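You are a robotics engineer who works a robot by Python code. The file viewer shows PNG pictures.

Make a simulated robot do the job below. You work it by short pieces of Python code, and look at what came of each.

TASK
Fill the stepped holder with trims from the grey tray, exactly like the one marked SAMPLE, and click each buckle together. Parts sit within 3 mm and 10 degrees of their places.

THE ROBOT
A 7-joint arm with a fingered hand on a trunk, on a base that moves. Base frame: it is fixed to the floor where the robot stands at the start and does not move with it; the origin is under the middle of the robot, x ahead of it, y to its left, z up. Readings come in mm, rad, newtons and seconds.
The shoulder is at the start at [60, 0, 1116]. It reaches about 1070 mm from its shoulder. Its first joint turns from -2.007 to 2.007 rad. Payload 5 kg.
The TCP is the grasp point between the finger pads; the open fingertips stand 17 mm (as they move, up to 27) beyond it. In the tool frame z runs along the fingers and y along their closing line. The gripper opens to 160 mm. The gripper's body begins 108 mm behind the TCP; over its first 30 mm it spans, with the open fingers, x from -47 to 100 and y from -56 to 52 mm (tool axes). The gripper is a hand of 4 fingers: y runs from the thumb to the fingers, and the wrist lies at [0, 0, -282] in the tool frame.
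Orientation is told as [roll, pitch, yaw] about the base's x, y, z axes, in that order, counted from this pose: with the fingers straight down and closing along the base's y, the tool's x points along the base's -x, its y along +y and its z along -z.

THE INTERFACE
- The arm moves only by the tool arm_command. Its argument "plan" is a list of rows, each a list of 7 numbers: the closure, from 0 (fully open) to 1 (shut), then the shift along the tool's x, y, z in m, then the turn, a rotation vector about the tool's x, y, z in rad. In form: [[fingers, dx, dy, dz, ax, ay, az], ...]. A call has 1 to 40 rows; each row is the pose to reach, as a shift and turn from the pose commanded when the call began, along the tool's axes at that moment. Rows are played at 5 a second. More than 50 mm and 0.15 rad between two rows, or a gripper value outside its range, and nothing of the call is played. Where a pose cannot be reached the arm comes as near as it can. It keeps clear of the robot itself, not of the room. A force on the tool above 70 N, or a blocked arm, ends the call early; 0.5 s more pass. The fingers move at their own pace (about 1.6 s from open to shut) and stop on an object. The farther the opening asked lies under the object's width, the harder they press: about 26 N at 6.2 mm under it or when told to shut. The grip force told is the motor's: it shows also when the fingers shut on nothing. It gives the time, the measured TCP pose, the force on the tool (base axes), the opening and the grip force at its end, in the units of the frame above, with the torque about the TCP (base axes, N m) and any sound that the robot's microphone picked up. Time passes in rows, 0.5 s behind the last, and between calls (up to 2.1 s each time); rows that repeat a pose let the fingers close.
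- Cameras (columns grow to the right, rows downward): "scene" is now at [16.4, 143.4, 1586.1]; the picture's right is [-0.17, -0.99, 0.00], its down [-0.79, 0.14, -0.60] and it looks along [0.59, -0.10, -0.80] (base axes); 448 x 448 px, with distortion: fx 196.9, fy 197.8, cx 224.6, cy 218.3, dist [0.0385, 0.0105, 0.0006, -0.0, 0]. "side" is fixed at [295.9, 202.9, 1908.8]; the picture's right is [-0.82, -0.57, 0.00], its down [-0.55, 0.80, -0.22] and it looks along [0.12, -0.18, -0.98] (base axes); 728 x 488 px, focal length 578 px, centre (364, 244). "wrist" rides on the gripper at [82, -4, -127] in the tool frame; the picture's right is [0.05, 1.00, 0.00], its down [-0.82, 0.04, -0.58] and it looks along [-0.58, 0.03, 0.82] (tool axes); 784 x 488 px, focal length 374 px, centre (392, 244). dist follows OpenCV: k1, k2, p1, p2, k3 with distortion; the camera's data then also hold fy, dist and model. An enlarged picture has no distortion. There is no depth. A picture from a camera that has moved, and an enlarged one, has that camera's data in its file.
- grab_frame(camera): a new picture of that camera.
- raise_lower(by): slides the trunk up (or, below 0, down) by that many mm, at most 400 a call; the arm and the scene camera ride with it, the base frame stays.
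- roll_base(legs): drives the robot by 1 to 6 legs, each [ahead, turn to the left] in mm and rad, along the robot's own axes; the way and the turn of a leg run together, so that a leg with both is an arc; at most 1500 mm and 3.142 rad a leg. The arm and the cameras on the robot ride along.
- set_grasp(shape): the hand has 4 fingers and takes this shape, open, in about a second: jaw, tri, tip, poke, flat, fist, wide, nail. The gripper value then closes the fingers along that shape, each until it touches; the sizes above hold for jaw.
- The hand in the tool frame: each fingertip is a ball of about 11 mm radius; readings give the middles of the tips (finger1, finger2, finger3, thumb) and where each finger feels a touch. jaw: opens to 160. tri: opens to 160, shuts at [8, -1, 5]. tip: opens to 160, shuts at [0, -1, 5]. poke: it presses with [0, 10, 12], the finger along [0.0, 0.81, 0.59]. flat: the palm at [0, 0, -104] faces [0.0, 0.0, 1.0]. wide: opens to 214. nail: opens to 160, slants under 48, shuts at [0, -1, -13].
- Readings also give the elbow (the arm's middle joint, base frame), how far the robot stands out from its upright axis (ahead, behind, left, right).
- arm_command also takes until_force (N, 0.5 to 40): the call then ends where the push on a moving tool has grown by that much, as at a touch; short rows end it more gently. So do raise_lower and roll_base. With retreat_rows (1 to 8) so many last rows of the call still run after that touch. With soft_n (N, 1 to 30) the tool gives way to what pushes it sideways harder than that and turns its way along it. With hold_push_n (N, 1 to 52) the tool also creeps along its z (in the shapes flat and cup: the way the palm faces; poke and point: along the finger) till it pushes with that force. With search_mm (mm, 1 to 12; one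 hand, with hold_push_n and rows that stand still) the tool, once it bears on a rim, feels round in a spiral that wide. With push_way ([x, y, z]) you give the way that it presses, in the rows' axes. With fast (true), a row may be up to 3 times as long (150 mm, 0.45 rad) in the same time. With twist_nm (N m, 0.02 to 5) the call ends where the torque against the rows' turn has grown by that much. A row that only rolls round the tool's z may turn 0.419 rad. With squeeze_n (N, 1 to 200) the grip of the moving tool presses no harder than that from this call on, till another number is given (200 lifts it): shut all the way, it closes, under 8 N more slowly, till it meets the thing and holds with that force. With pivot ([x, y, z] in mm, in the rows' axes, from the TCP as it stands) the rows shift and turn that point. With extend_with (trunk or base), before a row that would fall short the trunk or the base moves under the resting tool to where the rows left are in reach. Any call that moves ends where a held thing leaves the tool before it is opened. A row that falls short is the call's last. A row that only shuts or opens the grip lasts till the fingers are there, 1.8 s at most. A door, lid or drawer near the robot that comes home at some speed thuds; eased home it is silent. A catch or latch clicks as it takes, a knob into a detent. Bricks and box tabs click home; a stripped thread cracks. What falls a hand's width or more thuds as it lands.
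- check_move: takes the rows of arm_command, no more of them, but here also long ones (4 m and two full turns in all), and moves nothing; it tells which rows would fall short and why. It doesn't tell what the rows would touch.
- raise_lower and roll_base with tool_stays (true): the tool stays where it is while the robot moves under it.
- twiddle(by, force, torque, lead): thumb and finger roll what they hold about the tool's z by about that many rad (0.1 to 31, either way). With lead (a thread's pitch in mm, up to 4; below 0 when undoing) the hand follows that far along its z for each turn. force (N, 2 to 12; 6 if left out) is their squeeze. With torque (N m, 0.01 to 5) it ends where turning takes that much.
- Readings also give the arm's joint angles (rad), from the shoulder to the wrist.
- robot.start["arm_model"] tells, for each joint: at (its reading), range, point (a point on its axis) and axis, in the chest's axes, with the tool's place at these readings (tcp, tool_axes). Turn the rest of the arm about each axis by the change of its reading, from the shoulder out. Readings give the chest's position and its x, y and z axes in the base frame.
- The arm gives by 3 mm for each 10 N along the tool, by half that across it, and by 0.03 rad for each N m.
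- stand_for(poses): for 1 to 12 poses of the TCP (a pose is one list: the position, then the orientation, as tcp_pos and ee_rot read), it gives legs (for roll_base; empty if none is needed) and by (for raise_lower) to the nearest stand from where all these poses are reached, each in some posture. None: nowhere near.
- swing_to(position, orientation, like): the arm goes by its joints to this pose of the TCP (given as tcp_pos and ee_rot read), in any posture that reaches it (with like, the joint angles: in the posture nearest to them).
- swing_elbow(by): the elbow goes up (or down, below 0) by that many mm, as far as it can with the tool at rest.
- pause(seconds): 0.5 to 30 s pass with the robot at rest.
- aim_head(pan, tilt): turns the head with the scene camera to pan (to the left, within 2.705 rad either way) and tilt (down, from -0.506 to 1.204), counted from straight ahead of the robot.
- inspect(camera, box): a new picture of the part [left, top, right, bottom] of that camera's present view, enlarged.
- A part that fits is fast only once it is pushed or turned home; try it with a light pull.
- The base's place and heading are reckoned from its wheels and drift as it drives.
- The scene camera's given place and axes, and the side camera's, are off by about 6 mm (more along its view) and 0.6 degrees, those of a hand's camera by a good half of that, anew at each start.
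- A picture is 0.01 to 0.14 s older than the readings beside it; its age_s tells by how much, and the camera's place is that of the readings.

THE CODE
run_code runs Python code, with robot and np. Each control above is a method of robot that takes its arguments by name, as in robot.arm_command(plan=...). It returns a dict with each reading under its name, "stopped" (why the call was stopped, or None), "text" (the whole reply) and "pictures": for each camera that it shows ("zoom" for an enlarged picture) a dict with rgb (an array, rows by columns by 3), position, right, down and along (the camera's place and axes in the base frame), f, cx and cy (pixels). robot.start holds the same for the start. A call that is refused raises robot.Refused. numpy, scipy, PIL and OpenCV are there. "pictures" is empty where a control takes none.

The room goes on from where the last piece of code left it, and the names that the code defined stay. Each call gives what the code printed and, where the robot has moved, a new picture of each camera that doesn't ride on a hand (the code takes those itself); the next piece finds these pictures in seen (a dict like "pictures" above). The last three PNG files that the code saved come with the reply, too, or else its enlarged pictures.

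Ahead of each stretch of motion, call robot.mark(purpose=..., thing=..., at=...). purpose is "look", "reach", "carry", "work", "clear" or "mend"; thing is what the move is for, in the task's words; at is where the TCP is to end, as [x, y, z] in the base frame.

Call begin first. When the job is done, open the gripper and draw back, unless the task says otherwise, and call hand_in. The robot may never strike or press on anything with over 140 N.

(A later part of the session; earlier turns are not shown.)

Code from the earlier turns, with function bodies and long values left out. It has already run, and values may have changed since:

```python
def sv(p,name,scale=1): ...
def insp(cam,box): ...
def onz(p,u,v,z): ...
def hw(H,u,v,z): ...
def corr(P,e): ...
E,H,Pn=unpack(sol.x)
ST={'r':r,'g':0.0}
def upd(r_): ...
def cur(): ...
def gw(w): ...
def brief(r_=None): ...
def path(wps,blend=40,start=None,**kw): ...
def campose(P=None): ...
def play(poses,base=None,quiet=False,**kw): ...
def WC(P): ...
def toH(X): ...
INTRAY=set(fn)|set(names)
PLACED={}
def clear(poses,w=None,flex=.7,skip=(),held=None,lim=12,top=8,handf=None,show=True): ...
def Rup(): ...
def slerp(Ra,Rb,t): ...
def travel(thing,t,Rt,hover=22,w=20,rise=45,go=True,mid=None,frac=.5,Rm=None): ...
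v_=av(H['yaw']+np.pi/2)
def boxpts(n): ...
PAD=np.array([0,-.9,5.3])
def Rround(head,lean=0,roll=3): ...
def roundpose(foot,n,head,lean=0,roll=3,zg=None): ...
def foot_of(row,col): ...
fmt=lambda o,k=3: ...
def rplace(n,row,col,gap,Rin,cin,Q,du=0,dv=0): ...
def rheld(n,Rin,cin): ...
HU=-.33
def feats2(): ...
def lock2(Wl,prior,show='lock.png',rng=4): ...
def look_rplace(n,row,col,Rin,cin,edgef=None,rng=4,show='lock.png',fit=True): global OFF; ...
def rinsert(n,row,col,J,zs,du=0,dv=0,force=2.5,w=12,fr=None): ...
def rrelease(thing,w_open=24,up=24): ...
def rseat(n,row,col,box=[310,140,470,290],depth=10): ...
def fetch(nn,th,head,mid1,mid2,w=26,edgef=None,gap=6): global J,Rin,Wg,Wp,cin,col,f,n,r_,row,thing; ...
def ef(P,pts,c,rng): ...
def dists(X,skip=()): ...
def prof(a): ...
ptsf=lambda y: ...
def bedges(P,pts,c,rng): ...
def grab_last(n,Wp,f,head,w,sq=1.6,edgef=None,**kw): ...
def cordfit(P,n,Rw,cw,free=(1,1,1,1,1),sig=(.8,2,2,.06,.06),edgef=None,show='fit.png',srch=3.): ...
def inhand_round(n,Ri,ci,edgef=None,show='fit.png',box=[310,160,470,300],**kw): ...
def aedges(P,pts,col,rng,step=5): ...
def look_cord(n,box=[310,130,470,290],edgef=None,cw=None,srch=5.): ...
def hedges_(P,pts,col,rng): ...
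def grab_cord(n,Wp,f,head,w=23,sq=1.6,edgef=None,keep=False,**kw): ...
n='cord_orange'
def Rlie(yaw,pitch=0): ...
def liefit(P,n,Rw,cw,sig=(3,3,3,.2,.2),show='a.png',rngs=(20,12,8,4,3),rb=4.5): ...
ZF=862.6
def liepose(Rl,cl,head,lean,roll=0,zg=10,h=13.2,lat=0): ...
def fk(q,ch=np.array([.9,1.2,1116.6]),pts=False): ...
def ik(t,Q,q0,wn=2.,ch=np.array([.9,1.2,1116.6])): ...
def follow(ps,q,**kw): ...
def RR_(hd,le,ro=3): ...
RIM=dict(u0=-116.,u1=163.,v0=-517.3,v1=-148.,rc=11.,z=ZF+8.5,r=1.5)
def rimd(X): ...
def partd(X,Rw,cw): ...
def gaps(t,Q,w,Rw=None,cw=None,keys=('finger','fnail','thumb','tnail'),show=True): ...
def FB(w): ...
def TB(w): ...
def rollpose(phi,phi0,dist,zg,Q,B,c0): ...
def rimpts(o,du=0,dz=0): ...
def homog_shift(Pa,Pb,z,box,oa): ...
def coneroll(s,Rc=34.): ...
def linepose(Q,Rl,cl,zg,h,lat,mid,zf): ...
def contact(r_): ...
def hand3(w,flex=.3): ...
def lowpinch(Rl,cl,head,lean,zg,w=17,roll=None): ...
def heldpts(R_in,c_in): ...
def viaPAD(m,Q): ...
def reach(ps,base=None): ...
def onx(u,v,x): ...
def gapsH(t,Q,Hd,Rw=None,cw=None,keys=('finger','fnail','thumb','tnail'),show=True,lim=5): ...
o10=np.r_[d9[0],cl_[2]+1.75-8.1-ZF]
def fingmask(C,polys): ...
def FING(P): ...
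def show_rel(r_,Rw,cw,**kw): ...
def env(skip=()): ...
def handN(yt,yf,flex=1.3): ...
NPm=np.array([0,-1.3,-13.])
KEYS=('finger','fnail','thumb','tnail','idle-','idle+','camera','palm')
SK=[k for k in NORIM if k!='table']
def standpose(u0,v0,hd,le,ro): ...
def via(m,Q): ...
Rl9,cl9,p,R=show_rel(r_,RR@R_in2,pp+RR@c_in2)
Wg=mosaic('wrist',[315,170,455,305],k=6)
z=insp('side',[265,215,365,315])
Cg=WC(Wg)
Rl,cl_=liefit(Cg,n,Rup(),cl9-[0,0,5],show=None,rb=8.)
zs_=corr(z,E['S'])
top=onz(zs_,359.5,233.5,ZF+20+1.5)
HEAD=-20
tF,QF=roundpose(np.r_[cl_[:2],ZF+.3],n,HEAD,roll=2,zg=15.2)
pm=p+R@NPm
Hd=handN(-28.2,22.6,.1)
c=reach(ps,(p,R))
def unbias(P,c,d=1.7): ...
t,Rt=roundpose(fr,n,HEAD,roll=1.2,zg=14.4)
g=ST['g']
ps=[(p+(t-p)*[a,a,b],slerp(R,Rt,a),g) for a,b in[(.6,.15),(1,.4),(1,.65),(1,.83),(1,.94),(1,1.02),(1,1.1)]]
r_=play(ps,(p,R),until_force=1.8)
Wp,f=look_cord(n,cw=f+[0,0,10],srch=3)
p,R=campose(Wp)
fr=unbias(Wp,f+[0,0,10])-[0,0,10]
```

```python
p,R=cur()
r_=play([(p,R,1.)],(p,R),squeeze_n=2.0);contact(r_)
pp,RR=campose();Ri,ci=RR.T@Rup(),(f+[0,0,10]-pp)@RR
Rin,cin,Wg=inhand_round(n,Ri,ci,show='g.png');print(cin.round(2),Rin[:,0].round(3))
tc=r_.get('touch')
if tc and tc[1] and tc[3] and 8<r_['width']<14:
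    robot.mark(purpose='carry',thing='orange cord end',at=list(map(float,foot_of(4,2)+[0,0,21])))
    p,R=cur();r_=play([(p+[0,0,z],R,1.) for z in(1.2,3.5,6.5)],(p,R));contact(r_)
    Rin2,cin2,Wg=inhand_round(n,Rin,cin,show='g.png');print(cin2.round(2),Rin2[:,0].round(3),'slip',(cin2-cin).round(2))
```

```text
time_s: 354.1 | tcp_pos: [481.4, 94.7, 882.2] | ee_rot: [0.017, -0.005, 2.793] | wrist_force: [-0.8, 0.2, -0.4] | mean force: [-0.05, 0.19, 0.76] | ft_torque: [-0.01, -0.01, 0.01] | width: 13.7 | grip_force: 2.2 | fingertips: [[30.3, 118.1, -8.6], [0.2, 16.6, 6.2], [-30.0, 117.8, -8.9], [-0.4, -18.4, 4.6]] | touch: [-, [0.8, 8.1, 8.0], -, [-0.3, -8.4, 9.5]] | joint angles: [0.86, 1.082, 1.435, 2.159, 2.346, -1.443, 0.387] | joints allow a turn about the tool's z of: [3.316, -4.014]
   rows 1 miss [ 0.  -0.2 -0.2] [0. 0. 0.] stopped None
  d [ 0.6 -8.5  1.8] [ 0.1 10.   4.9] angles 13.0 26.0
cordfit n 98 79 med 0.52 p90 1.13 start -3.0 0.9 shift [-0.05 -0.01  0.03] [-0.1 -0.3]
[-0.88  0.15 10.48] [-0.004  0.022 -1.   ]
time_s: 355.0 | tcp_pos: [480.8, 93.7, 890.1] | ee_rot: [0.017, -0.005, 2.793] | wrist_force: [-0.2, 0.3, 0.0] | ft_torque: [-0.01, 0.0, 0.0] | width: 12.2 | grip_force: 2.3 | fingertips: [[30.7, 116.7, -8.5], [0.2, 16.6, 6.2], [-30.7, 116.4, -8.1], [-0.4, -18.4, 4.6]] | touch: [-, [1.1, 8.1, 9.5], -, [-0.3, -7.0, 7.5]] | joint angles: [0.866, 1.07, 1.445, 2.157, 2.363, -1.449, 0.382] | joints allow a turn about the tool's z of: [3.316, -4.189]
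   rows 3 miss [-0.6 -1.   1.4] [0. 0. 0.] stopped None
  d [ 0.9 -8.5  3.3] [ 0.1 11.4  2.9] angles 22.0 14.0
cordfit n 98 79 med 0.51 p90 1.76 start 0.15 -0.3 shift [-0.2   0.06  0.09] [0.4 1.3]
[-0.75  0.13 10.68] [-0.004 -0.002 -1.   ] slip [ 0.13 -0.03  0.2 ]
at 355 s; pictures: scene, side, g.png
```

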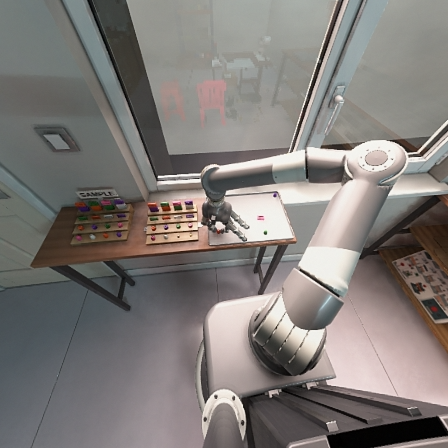

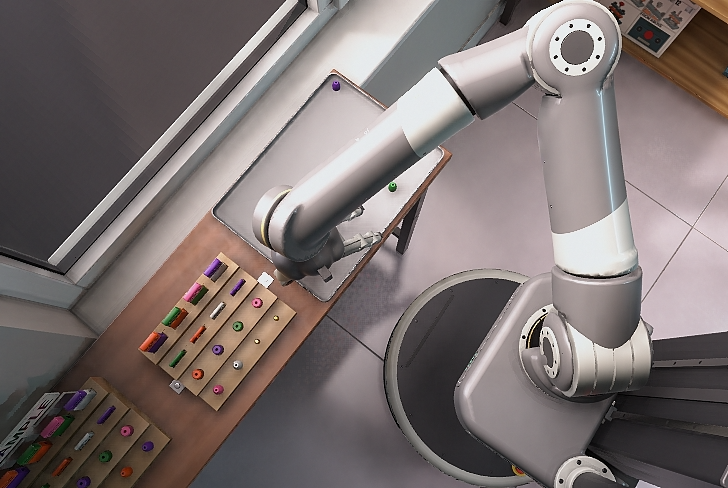

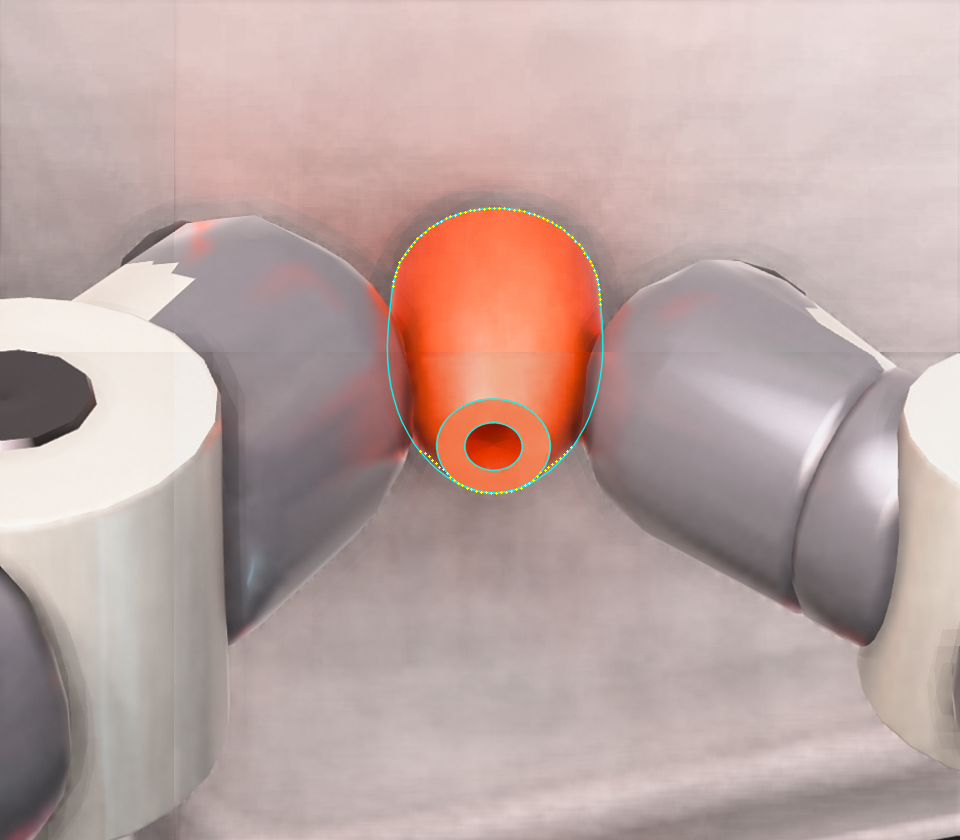

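```python
Rin,cin=Rin2,cin2;row,col=4,2;thing='orange cord end';INTRAY.discard(n)
OFF=np.array([-.5,2.3,-.3]);Qp=Rround(-10,0,1.5);q,Q=rplace(n,row,col,5,Rin,cin,Qp,du=HU);q2=q+OFF;p,R=campose();print(p,q2)
ps=path([(p+[0,0,24],R),((p+q2)/2*[1,1,0]+[0,0,920],slerp(R,Q,.5)),(q2+[0,0,14],Q),(q2,Q)],start=(p,R,1.),blend=44,vmax=28,v0=5,v1=4,acc=7)
oo=clear(ps[1:-2],w=12,flex=1,held=rheld(n,Rin,cin),skip=(n,));c=reach(ps,(p,R));print(len(ps),c)
if c.startswith('every') and(not oo or oo[0][1][0]>3):
    robot.mark(purpose='carry',thing=thing,at=list(map(float,q2-[0,0,13])));r_=play(ps,(p,R));contact(r_)
    if not r_['stopped']:J=look_rplace(n,row,col,Rin,cin,show=None);print('slip',(J['cin']-cin).round(2))
```

```text
[480.303  93.251 889.578] [482.673 265.063 908.966]
  clear: > 12
11 every row is in reach
time_s: 357.7 | tcp_pos: [482.6, 267.2, 908.9] | ee_rot: [0.032, 0.0, 2.973] | wrist_force: [0.4, 0.1, 0.3] | ft_torque: [-0.02, 0.0, 0.02] | width: 12.1 | grip_force: 1.8 | fingertips: [[30.7, 116.7, -8.5], [0.2, 16.6, 6.2], [-30.7, 116.4, -8.1], [-0.4, -18.4, 4.6]] | touch: [-, [0.2, 8.4, 9.0], -, [0.5, -7.4, 8.5]] | joint angles: [0.389, 1.058, 1.386, 1.925, 2.456, -1.517, 0.454] | joints allow a turn about the tool's z of: [2.967, -4.363]
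   rows 11 miss [-0.07  2.14 -0.07] [-0.33  0.06  0.34] stopped None
  d [ 0.  -8.2  2.8] [ 0.9 11.   3.9] angles 19.0 20.0
lock2 n 234 score 0.95 off [-0.22  3.72 -0.08]
cordfit n 95 79 med 0.28 p90 1.17 start -0.0 -0.15 shift [ 0.04 -0.04  0.05] [0. 0.]
foot off place (u,v,z) [ 0.28 -0.27  5.11] top leans to (u,v) deg [-0.  2.]
slip [ 0.1   0.02 -0.05]
at 358 s; pictures: scene, side, fit.png
```

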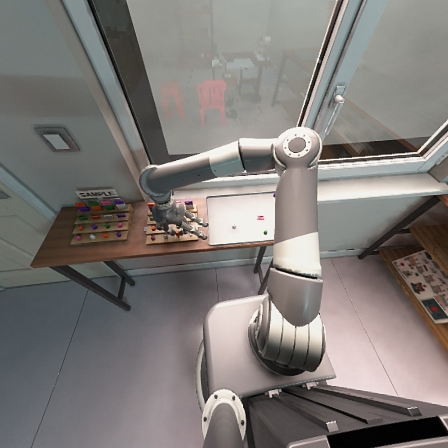

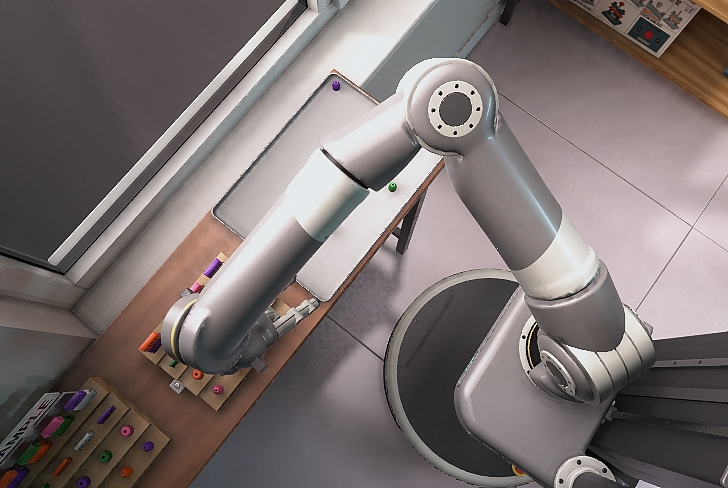

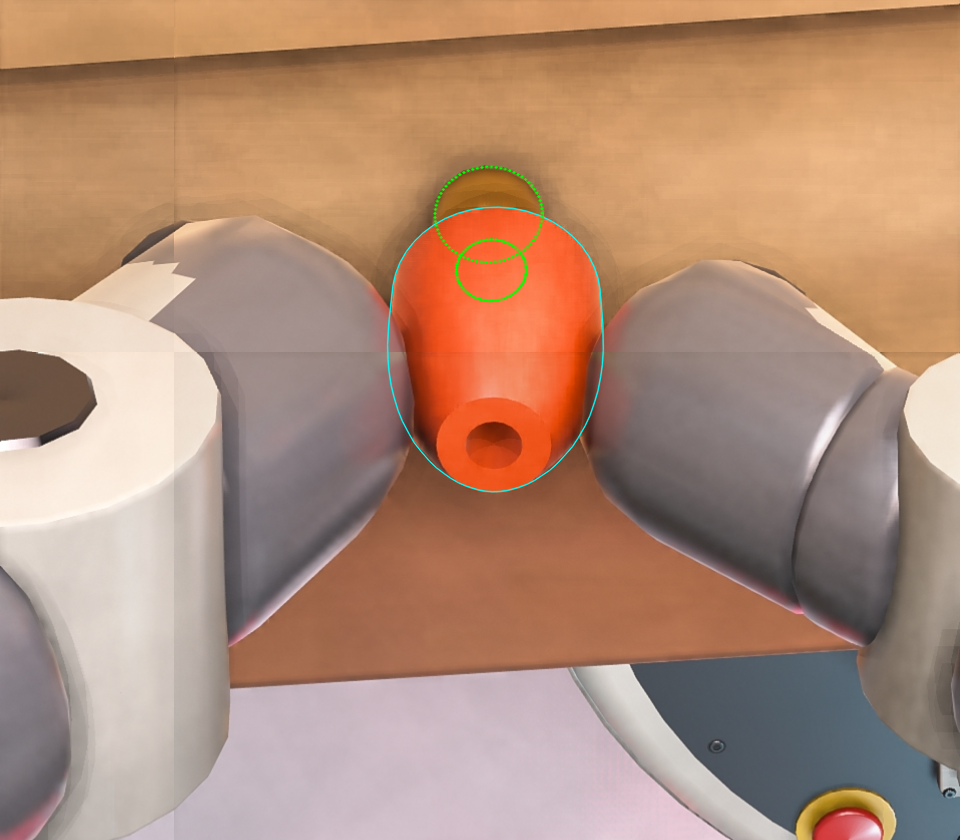

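```python
robot.mark(purpose='carry',thing=thing,at=list(map(float,J['pL']-[0,0,13.5])))
r_=rinsert(n,row,col,J,[2.2,-.3,-3,-5.7,-7.6,-8.5],du=-.5,dv=-.05,w=12,force=2.2)
if r_ is not None:contact(r_);M=look_rplace(n,row,col,J['Rin'],J['cin'],rng=2.5,show=None);print('slip',(M['cin']-J['cin']).round(2))
```

```text
clear: nails/step4 1.7@5, thumb/step4 3.9@5, thumb/cord_white 5.1@5, finger/step4 5.2@5
time_s: 359.3 | tcp_pos: [482.7, 266.1, 894.6] | ee_rot: [0.032, 0.002, 2.973] | wrist_force: [-0.7, -0.1, 0.1] | ft_torque: [-0.06, 0.0, 0.02] | width: 12.1 | grip_force: 1.9 | fingertips: [[30.7, 116.7, -8.5], [0.2, 16.6, 6.2], [-30.7, 116.4, -8.1], [-0.4, -18.4, 4.6]] | touch: [-, [1.3, 8.2, 9.0], -, [-0.1, -7.2, 8.0]] | joint angles: [0.38, 1.073, 1.363, 1.932, 2.423, -1.492, 0.456] | joints allow a turn about the tool's z of: [3.142, -4.363]
   rows 6 miss [ 0.12  3.2  -1.12] [-0.02 -0.07 -0.  ] stopped None
  d [ 1.1 -8.4  2.8] [ 0.3 11.2  3.4] angles 20.0 17.0
lock2 n 220 score 0.9 off [-0.43  1.51 -0.49]
cordfit n 95 79 med 0.28 p90 1.07 start -0.0 -0.0 shift [-0.21  0.03  0.12] [0. 0.]
foot off place (u,v,z) [-0.61  0.15 -8.97] top leans to (u,v) deg [-0.  2.]
slip [-0.12  0.01  0.21]
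at 359 s; pictures: scene, side, fit.png
```

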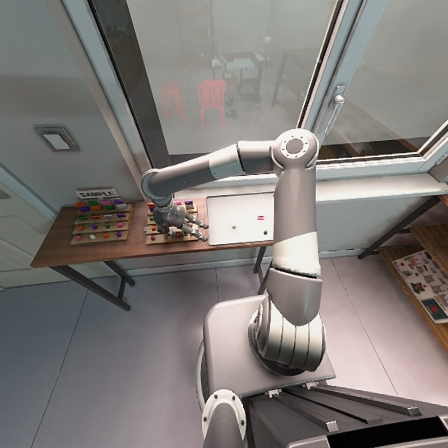

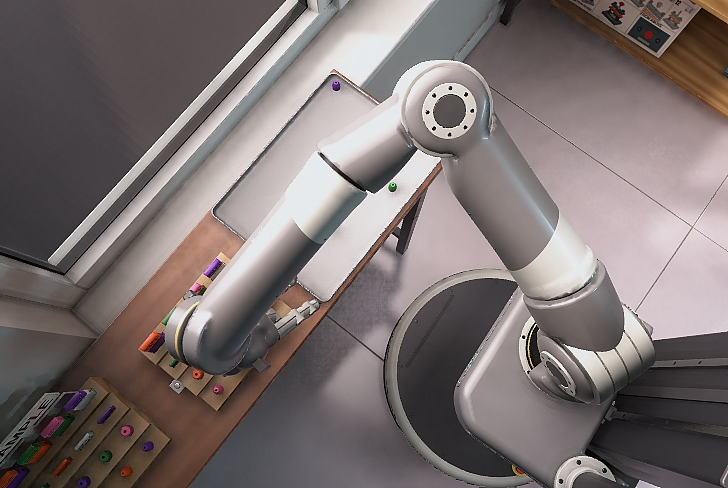

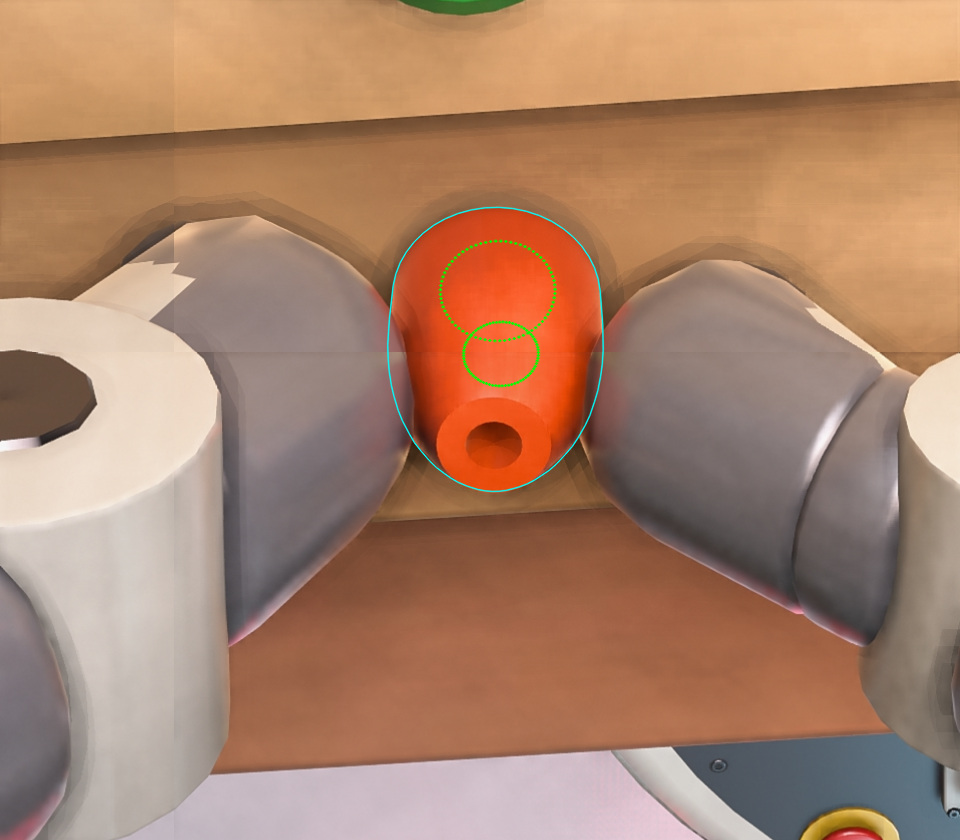

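```python
PLACED[n]=(row,col);r_=rrelease(thing,w_open=19);rseat(n,row,col,depth=0)
z=insp('side',[300,55,372,115]);sv(z['rgb'],'c.png',1.5)
```

```text
rows 4 miss [ 0.14  1.99 -0.26] [ 0.12 -0.04  0.06] stopped None
lock2 n 238 score 0.93 off [-0.39  1.22 -0.66]
at 361 s; pictures: scene, side, seat.png, c.png
```

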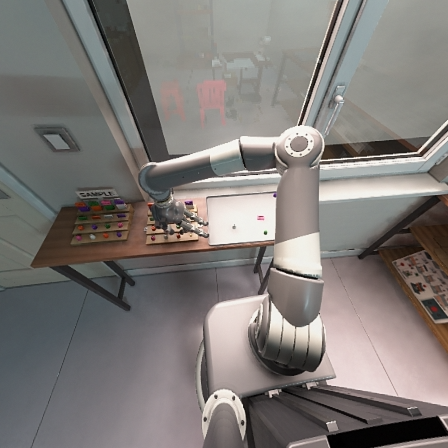

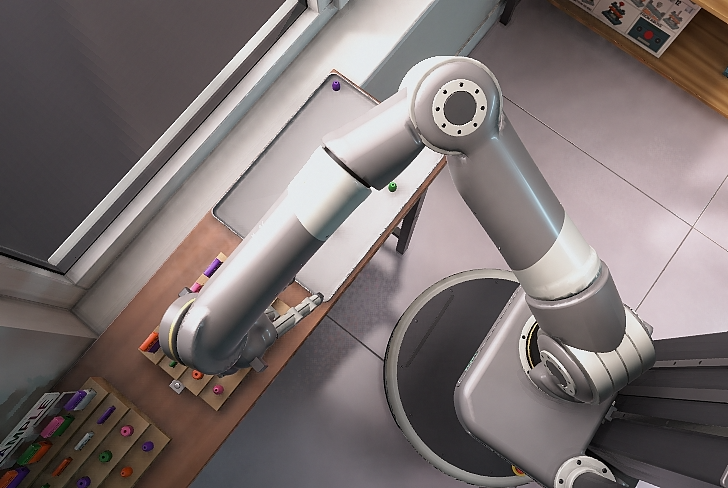

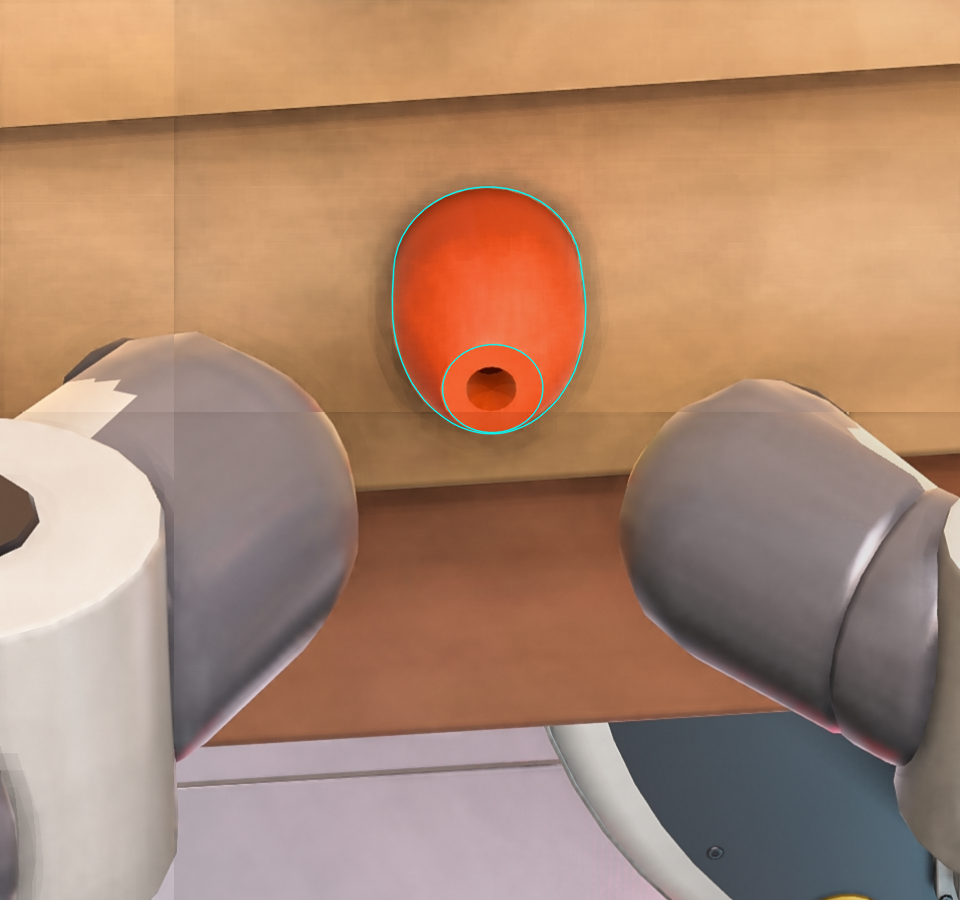

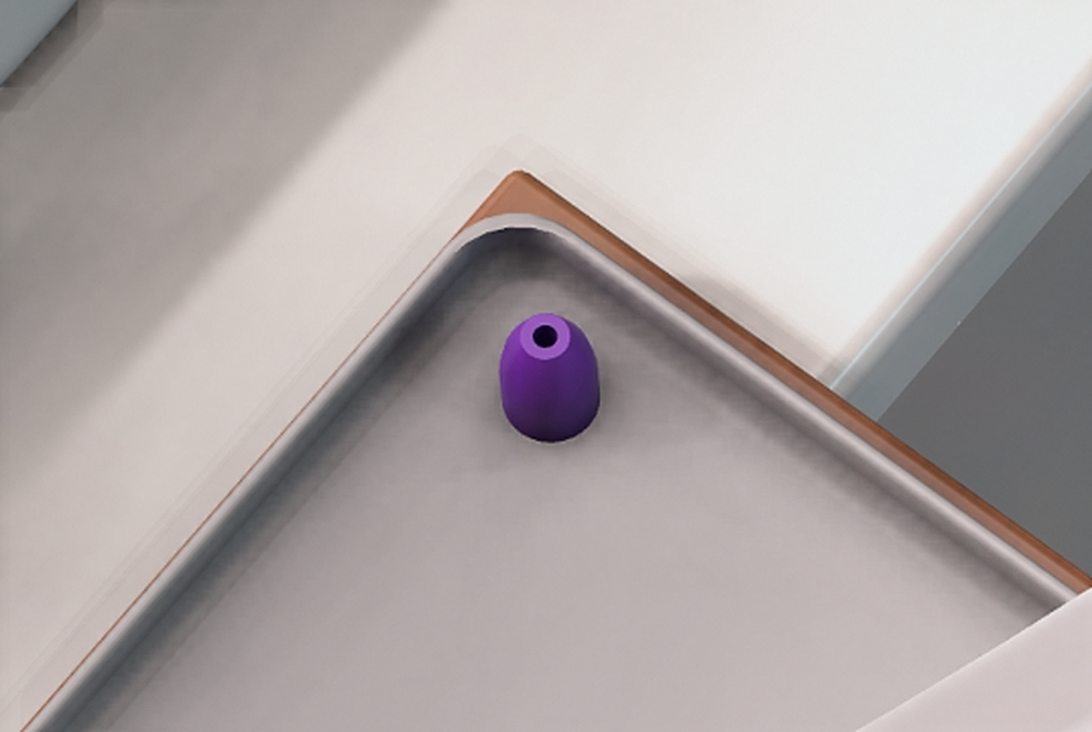

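```python
n='cord_purple';thing='purple cord end';row,col=4,3;HEAD=-5
INTRAY.discard('bar_pink');print(INTRAY)
RIM.update(u1=161.8,v0=-516.6)
t,Rt=roundpose(np.r_[Pn[n][:2],ZF+.8],n,HEAD,roll=1.5,zg=14.6);t=t+v_*3
r_=travel(thing,t,Rt,hover=20,w=21,mid=[560,20,960])
if r_ is not None:
    Wp,f=look_cord(n,box=[310,120,490,290])
```

```text
{'cord_green', 'cord_purple', 'sl_pink', 'bar_white'}
  clear: finger/cord_purple 9.4@14, nails/rim_r 10.0@14, nails/cord_purple 11.9@14
   15 every row is in reach
time_s: 364.7 | tcp_pos: [652.1, -216.5, 903.5] | ee_rot: [0.026, -0.001, 3.055] | wrist_force: [0.4, 0.6, 0.2] | ft_torque: [0.02, 0.0, -0.03] | width: 19.6 | grip_force: 0.1 | fingertips: [[29.2, 124.4, -14.6], [-0.5, 20.9, 6.2], [-30.6, 124.7, -14.7], [0.1, -22.5, 3.7]] | joint angles: [1.08, 1.361, 1.504, 1.464, 2.358, -1.869, -0.517] | joints allow a turn about the tool's z of: [4.014, -2.967]
   rows 15 miss [-1.64  1.02  0.18] [0.02 0.06 0.04] stopped None
cordfit n 144 76 med 0.52 p90 2.04 start 0.55 -0.05 shift [-1.49 -0.05  0.86] []
  foot [ 651.84 -219.21  861.76] from map [-1.78  0.55 -2.79]
at 365 s; pictures: scene, side, a.png
```

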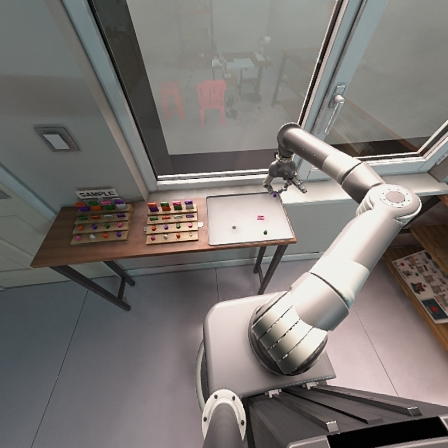

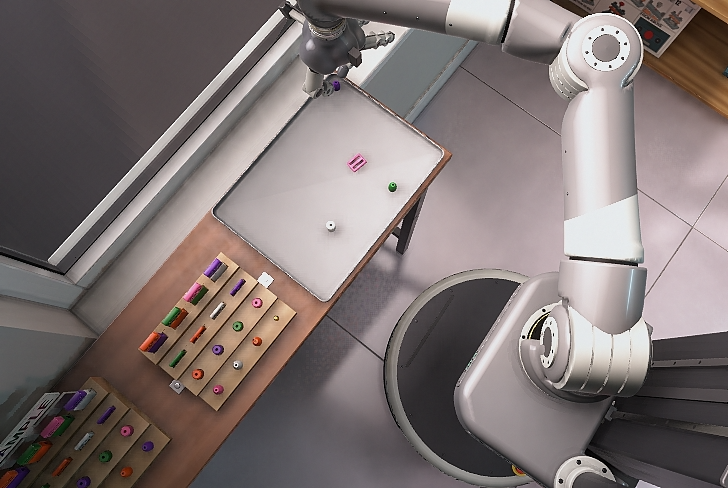

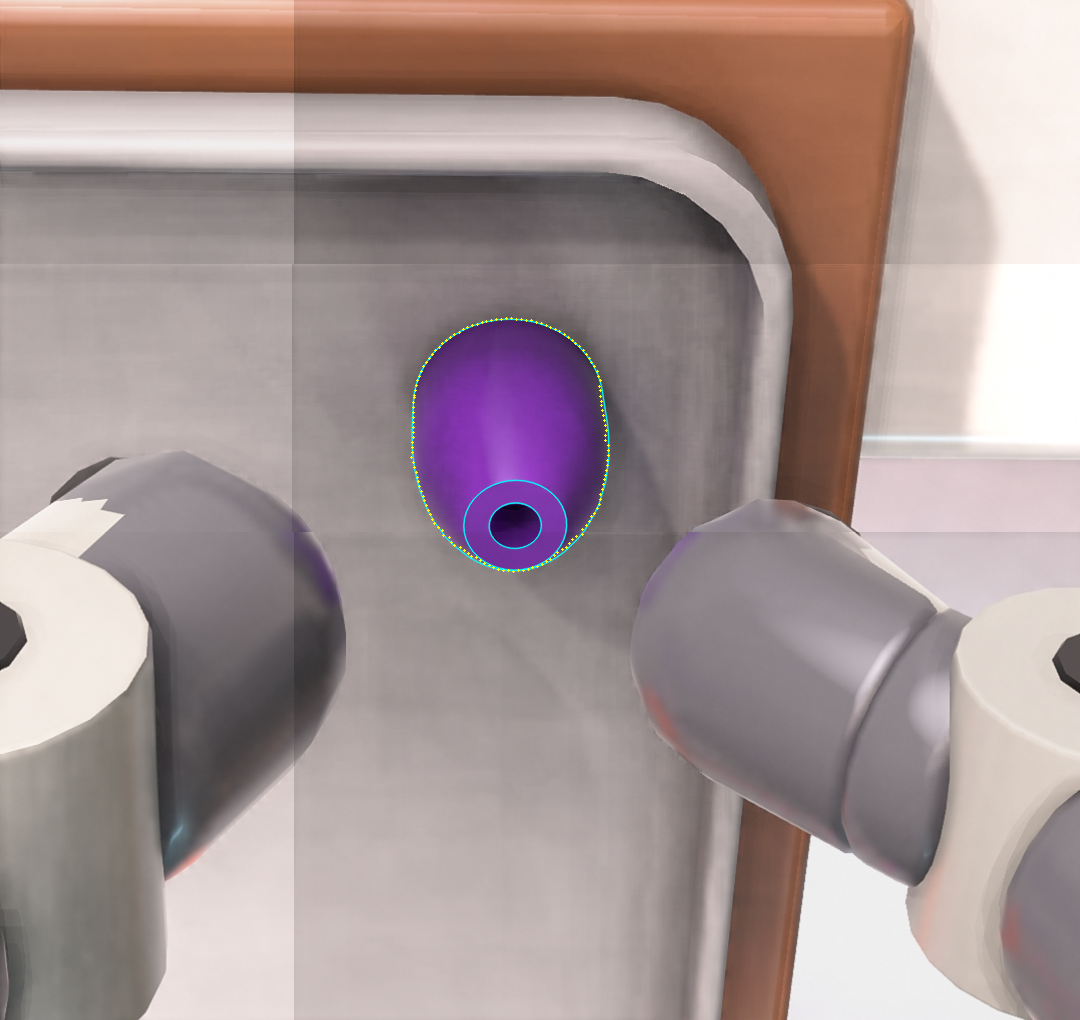

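```python
C=WC(Wp);fr=unbias(Wp,f+[0,0,10])-[0,0,10];oP=np.r_[(fr-Pn[n])[:2],fr[2]-ZF];print(fr,oP)
for px in[(791,300),(778,480),(743,800),(723,1015)]:print('right outer',toH(onz(C,*px,RIM['z']+oP[2])-oP).round(1))
for px in[(100,172),(550,173)]:print('back inner/top edge',toH(onz(C,*px,RIM['z']+.9+oP[2])-oP).round(1))
print('part',toH(fr-oP))
p,R=campose(Wp);FBr=np.array([0,20.9,6.3]);yv=R[:,1]*[1,1,0];yv/=np.linalg.norm(yv)
def slidepose(s,lat,h):
    c=fr-yv*s;b=c+yv*lat+[0,0,h];return b-R@FBr,c+[0,0,10]
PL=[(0,18.2,28),(0,17.6,23.6),(0,16.6,22),(2,15.2,21.6),(5,15.6,20.8),(8,16.3,19.6),(11,17.2,18),(14,17.7,16.8),(16,17.9,16.4)]
for s,lat,h in PL:
    t,c_=slidepose(s,lat,h);print(s,lat,h,end='');gaps(t-oP,R,21.3,Rup(),c_-oP)
t,Rt=roundpose(fr-yv*16,n,HEAD,roll=1.2,zg=14.2);print('final');gaps(t-oP,Rt,21.3,Rup(),fr-yv*16+[0,0,10]-oP)
```

```text
[ 652.642 -219.192  863.257] [-0.977  0.567  0.657]
right outer [[ 151.7 -517.5  871.8]]
right outer [[ 136.1 -518.   871.8]]
right outer [[ 103.9 -517.9  871.8]]
right outer [[  78.3 -518.2  871.8]]
back inner/top edge [[ 161.5 -465.7  872.7]]
back inner/top edge [[ 161.9 -498.6  872.7]]
part [[ 137.799 -496.349  862.6  ]]
0 18.2 28    fnail/rim 5.4, finger/part 5.6
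0 17.6 23.6    fnail/rim 2.2, finger/rim 2.5, finger/part 2.8
0 16.6 22    finger/rim 1.1, finger/part 1.2, fnail/rim 2.4
2 15.2 21.6    finger/part -0.2, finger/rim 2.1, fnail/rim 5.3, fnail/part 5.8
5 15.6 20.8    finger/part -0.2, finger/rim 2.9
8 16.3 19.6    finger/part -0.0, finger/rim 3.7, tnail/floor 5.4
11 17.2 18    finger/part 0.3, tnail/floor 3.8, finger/rim 4.4, fnail/floor 5.6
14 17.7 16.8    finger/part 0.4, tnail/floor 2.6, fnail/floor 4.4, thumb/floor 5.2
16 17.9 16.4    finger/part 0.5, tnail/floor 2.2, fnail/floor 4.0, thumb/floor 4.8, finger/floor 5.7
final
    tnail/floor -0.2, fnail/floor 1.2, finger/rim 2.3, thumb/floor 2.3, finger/floor 3.0, thumb/part 3.1, finger/part 3.7
at 365 s; pictures: none, as the robot has not moved
```

```python
g=ST['g'];ps=[(slidepose(*a_)[0],R,g) for a_ in PL];c=reach(ps,(p,R));print(c,p,ps[0][0])
if c.startswith('every'):
    robot.mark(purpose='work',thing=thing,at=list(map(float,ps[-1][0])));r_=play(ps,(p,R),until_force=3)
    Wp,f=look_cord(n,cw=f-yv*16+[0,0,10],srch=6);p,R=campose(Wp);fr=unbias(Wp,f+[0,0,10])-[0,0,10];print('axis at pad height, in tool',((fr+[0,0,(p+R@PAD)[2]-fr[2]]-p)@R).round(2),'zg',((p+R@PAD)[2]-fr[2]).round(2),toH(fr-oP))
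```

```text
every row is in reach [ 651.628 -217.018  902.935] [ 652.879 -216.336  896.977]
time_s: 366.9 | tcp_pos: [655.3, -199.7, 886.0] | ee_rot: [0.026, -0.001, 3.053] | wrist_force: [-0.4, -0.1, 0.1] | ft_torque: [-0.01, -0.01, 0.01] | width: 19.6 | grip_force: 0.1 | fingertips: [[29.2, 124.4, -14.6], [-0.5, 20.9, 6.2], [-30.6, 124.7, -14.7], [0.1, -22.5, 3.7]] | joint angles: [1.059, 1.374, 1.48, 1.484, 2.328, -1.831, -0.496] | joints allow a turn about the tool's z of: [4.014, -2.967]
   rows 9 miss [1.02 0.4  0.62] [ 0.11  0.14 -0.13] stopped None
cordfit n 142 79 med 0.5 p90 1.76 start -0.15 0.45 shift [-0.14 -0.12  0.11] []
  foot [ 652.64 -203.5   861.62] from map [-0.98 16.26 -2.92]
axis at pad height, in tool [-0.23  3.43  5.42] zg 17.14 [[ 137.716 -480.604  862.415]]
at 367 s; pictures: scene, side, a.png
```

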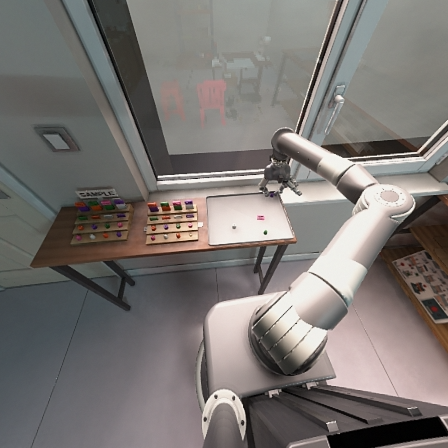

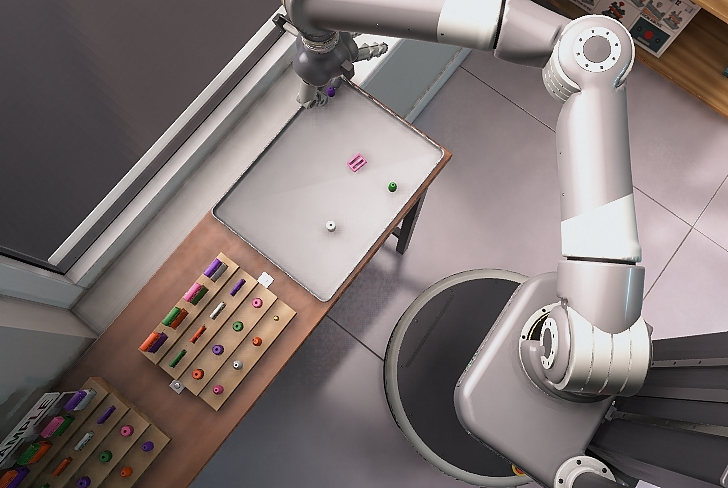

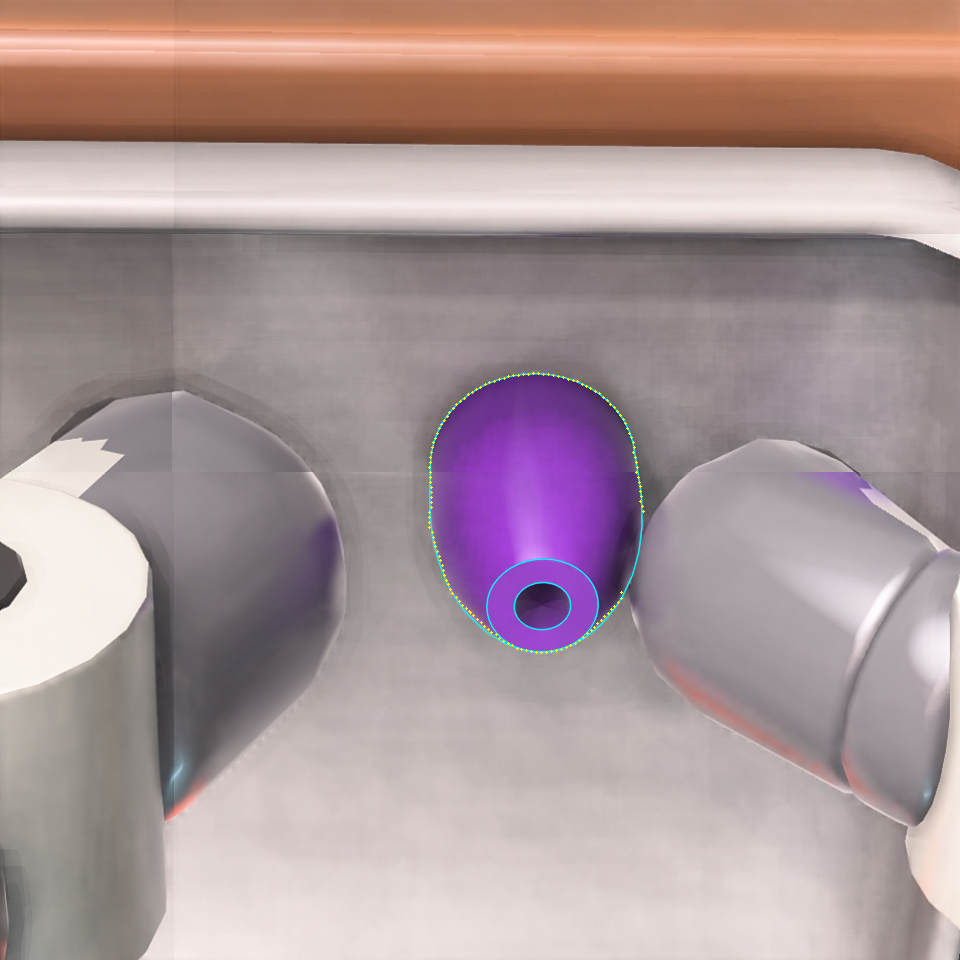

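```python
t,Rt=roundpose(fr-yv*1.0,n,HEAD,roll=1.2,zg=14.4);g=ST['g'];print(p,t)
ps=[(p+(t-p)*[a,a,b],slerp(R,Rt,a),g) for a,b in[(.7,.15),(1,.5),(1,.85),(1,1.1),(1,1.35)]]
robot.mark(purpose='reach',thing=thing,at=list(map(float,t)));r_=play(ps,(p,R),until_force=1.8)
Wp,f=look_cord(n,cw=f+[0,0,10],srch=3);p,R=campose(Wp);fr=unbias(Wp,f+[0,0,10])-[0,0,10];ax=(fr+[0,0,(p+R@PAD)[2]-fr[2]]-p)@R;zg=(p+R@PAD)[2]-fr[2];print('axis at pad height, in tool',ax.round(2),'zg',zg.round(2))
if abs(ax[0])<1.3 and abs(ax[1]+.9)<2.5 and zg<14.9:
    p,R=cur();r_=play([(p,R,1.)],(p,R),squeeze_n=2.0);contact(r_)
    pp,RR=campose();Ri,ci=RR.T@Rup(),(f+[0,0,10]-pp)@RR
    Rin,cin,Wg=inhand_round(n,Ri,ci,show='g.png');print(cin.round(2),Rin[:,0].round(3));tc=r_.get('touch')
    if tc and tc[1] and tc[3] and 8<r_['width']<14.5 and cin[2]<11.3:
        robot.mark(purpose='carry',thing=thing,at=list(map(float,foot_of(4,3)+[0,0,21])))
        p,R=cur();r_=play([(p+[0,0,z],R,1.) for z in(1.2,3.5,6.5)],(p,R));contact(r_)
        Rin2,cin2,Wg=inhand_round(n,Rin,cin,show='g.png');print(cin2.round(2),Rin2[:,0].round(3),'slip',(cin2-cin).round(2))
```

```text
[ 654.069 -199.934  885.536] [ 653.549 -203.262  882.79 ]
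time_s: 368.4 | tcp_pos: [655.0, -204.2, 883.5] | ee_rot: [0.017, 0.002, 3.054] | wrist_force: [0.1, 0.1, 0.2] | ft_torque: [0.05, 0.0, 0.01] | width: 19.3 | grip_force: 0.0 | fingertips: [[29.2, 124.4, -14.6], [-0.5, 20.9, 6.2], [-30.6, 124.7, -14.7], [0.1, -22.5, 3.7]] | touch: [-, -, -, [-0.6, -26.7, 18.8]] | joint angles: [1.068, 1.382, 1.482, 1.48, 2.327, -1.826, -0.511] | joints allow a turn about the tool's z of: [4.014, -2.967] | stopped in row 5: the force on the tool changed by as much as was asked; the commanded pose now lies on the row's line, as far along as the tool got
   rows 5 miss [ 1.45 -0.94  1.67] [ 0.22 -0.13 -0.02] stopped stopped in row 5: the force on the tool changed by as much as was asked; the commanded pose now lies on the row's line, as far along as the tool got
cordfit n 160 79 med 0.51 p90 2.0 start 0.3 -0.3 shift [-0.16  0.05  0.17] []
  foot [ 652.8  -203.16  861.47] from map [-0.82 16.6  -3.08]
axis at pad height, in tool [ 0.01 -0.81  5.3 ] zg 14.41
time_s: 369.5 | tcp_pos: [655.0, -204.2, 883.4] | ee_rot: [0.017, 0.002, 3.054] | wrist_force: [-0.2, 0.7, 0.1] | mean force: [0.03, 0.4, 0.54] | ft_torque: [0.0, -0.02, 0.01] | width: 10.4 | grip_force: 2.0 | fingertips: [[30.2, 119.3, -10.3], [0.5, 16.2, 6.0], [-30.0, 119.3, -10.4], [-0.4, -17.5, 3.5]] | touch: [-, [0.2, 6.9, 8.5], -, [0.1, -9.8, 10.2]] | joint angles: [1.068, 1.382, 1.482, 1.48, 2.327, -1.826, -0.511] | joints allow a turn about the tool's z of: [4.014, -2.967]
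   rows 1 miss [ 0.   0.  -0.1] [0. 0. 0.] stopped None
  d [-0.3 -9.3  2.5] [0.5 7.7 6.7] angles 15.0 41.0
cordfit n 93 80 med 0.47 p90 1.26 start -0.3 -0.0 shift [ 0.09  0.02 -0.08] [-0.1  0.1]
[-0.88 -0.51 10.98] [-0.001  0.014 -1.   ]
time_s: 370.6 | tcp_pos: [654.3, -203.8, 889.9] | ee_rot: [0.017, 0.002, 3.052] | wrist_force: [0.3, -1.0, 0.1] | ft_torque: [0.04, 0.01, 0.05] | width: 9.5 | grip_force: 2.2 | fingertips: [[30.0, 116.6, -7.5], [0.2, 16.1, 7.0], [-30.0, 114.0, -5.7], [-0.4, -17.5, 3.5]] | touch: [-, [0.1, 6.9, 9.1], -, [0.0, -6.5, 8.1]] | joint angles: [1.068, 1.37, 1.484, 1.48, 2.34, -1.829, -0.51] | joints allow a turn about the tool's z of: [4.014, -3.142]
   rows 3 miss [-0.7  0.4  0. ] [ 0.   -0.   -0.11] stopped None
  d [-0.1 -9.2  2.1] [ 0.4 11.   4.6] angles 13.0 23.0
cordfit n 92 80 med 0.46 p90 1.32 start -0.3 -0.15 shift [-0.12  0.02  0.12] [ 0.1 -0.8]
[-0.86 -0.36 11.09] [ 0.001  0.027 -1.   ] slip [0.02 0.15 0.12]
at 371 s; pictures: scene, side, a.png, g.png
```

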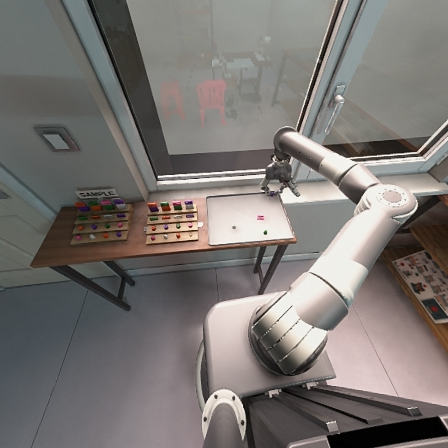

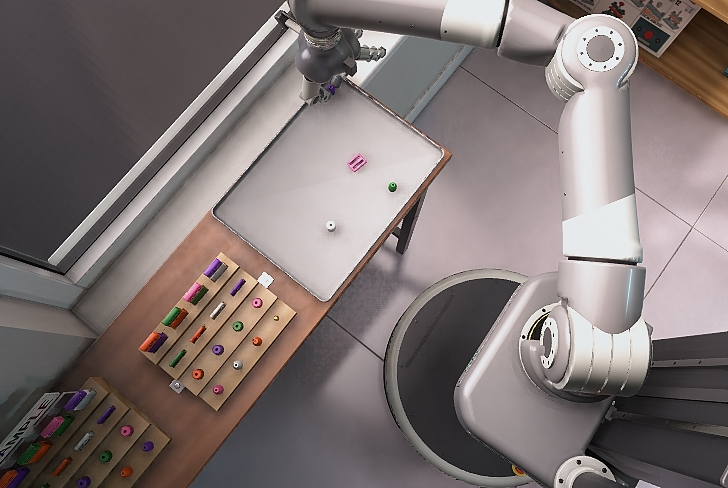

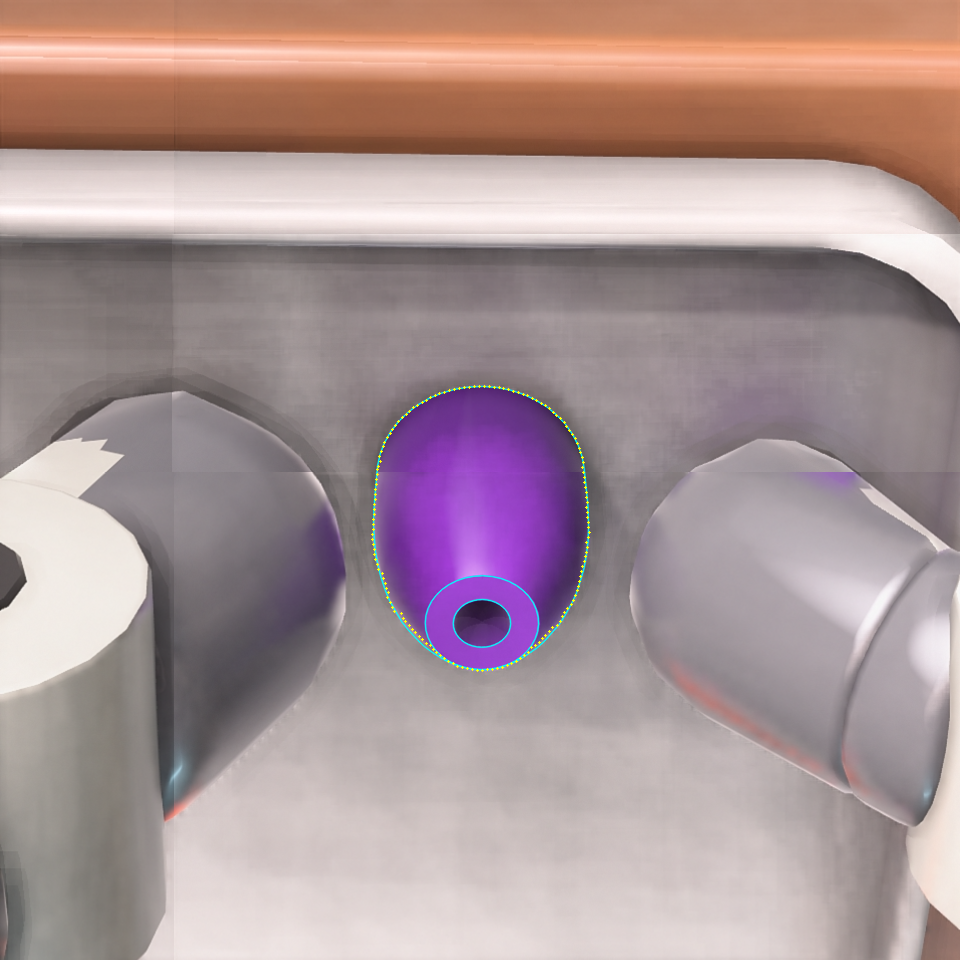

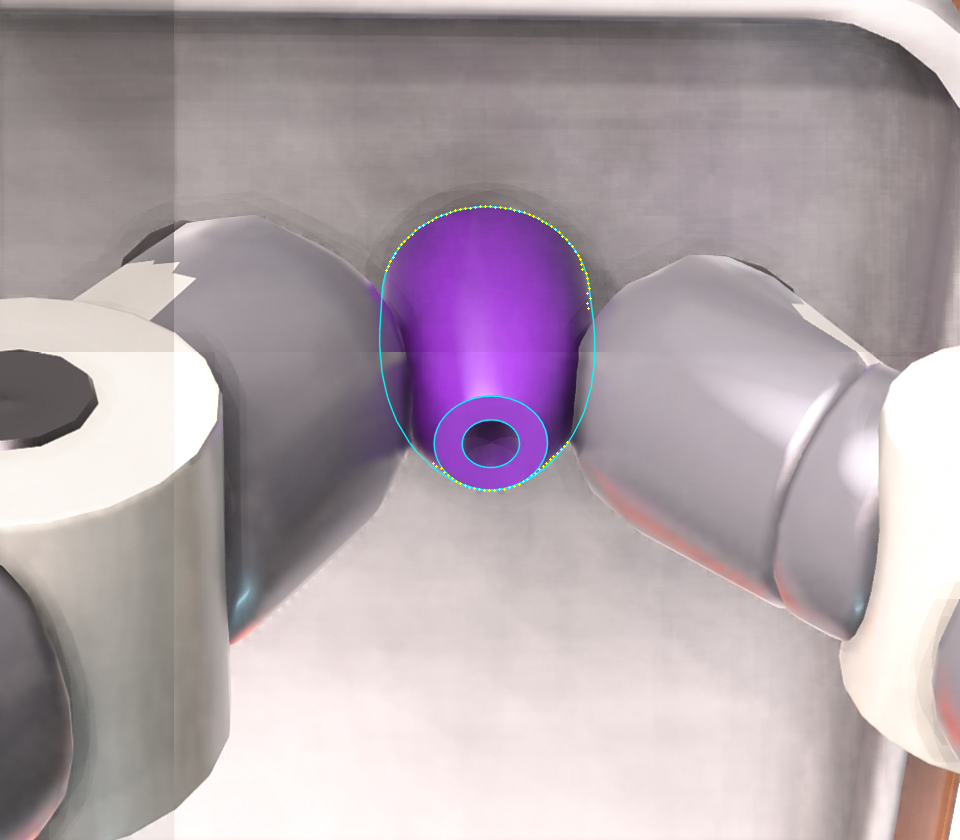

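```python
Rin,cin=Rin2,cin2;INTRAY.discard(n)
OFF=np.array([-.5,2.6,-.3]);Qp=Rround(-10,0,1.2);q,Q=rplace(n,row,col,5,Rin,cin,Qp,du=HU);q2=q+OFF;p,R=campose();print(p,q2)
ps=path([(p+[-6,10,14],R),(hw(H,-38,-200,918),slerp(R,Q,.8)),(q2+[0,0,12],Q),(q2,Q)],start=(p,R,1.),blend=56,vmax=30,v0=5,v1=4,acc=6)
oo=clear(ps[2:-2],w=11,flex=1,held=rheld(n,Rin,cin),skip=(n,));clear(ps[:2],w=11,flex=1,skip=(n,'trayfloor','table'));c=reach(ps,(p,R));print(len(ps),c)
if c.startswith('every') and(not oo or oo[0][1][0]>3):
    robot.mark(purpose='carry',thing=thing,at=list(map(float,q2-[0,0,13])));r_=play(ps,(p,R));contact(r_)
    if not r_['stopped']:J=look_rplace(n,row,col,Rin,cin,show='lock.png');print('slip',(J['cin']-cin).round(2))
```

```text
[ 652.681 -204.317  889.629] [479.478 212.81  909.391]
  clear: > 12
  clear: > 12
20 every row is in reach
time_s: 375.0 | tcp_pos: [480.9, 214.4, 908.1] | ee_rot: [0.027, 0.002, 2.97] | wrist_force: [-0.3, 0.3, -0.6] | ft_torque: [0.01, 0.03, -0.07] | width: 9.4 | grip_force: 1.8 | fingertips: [[30.0, 116.6, -7.5], [0.2, 16.1, 7.0], [-30.0, 114.0, -5.7], [-0.4, -17.5, 3.5]] | touch: [-, [-0.1, 6.7, 9.5], -, [0.5, -7.3, 8.6]] | joint angles: [0.538, 1.059, 1.428, 2.018, 2.429, -1.506, 0.415] | joints allow a turn about the tool's z of: [3.142, -4.363]
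   rows 20 miss [ 1.42  1.59 -1.29] [-0.36 -0.05  0.17] stopped None
  d [-0.3 -9.4  2.5] [ 0.9 10.2  5.1] angles 15.0 27.0
lock2 n 189 score 0.97 off [0.16 0.79 0.29]
cordfit n 91 79 med 0.51 p90 1.14 start 0.15 -0.15 shift [ 0.26 -0.   -0.14] [-0.   0.2]
foot off place (u,v,z) [1.06 2.11 3.23] top leans to (u,v) deg [-0.2  0.1]
slip [ 0.29 -0.11 -0.26]
at 375 s; pictures: scene, side, lock.png, fit.png
```

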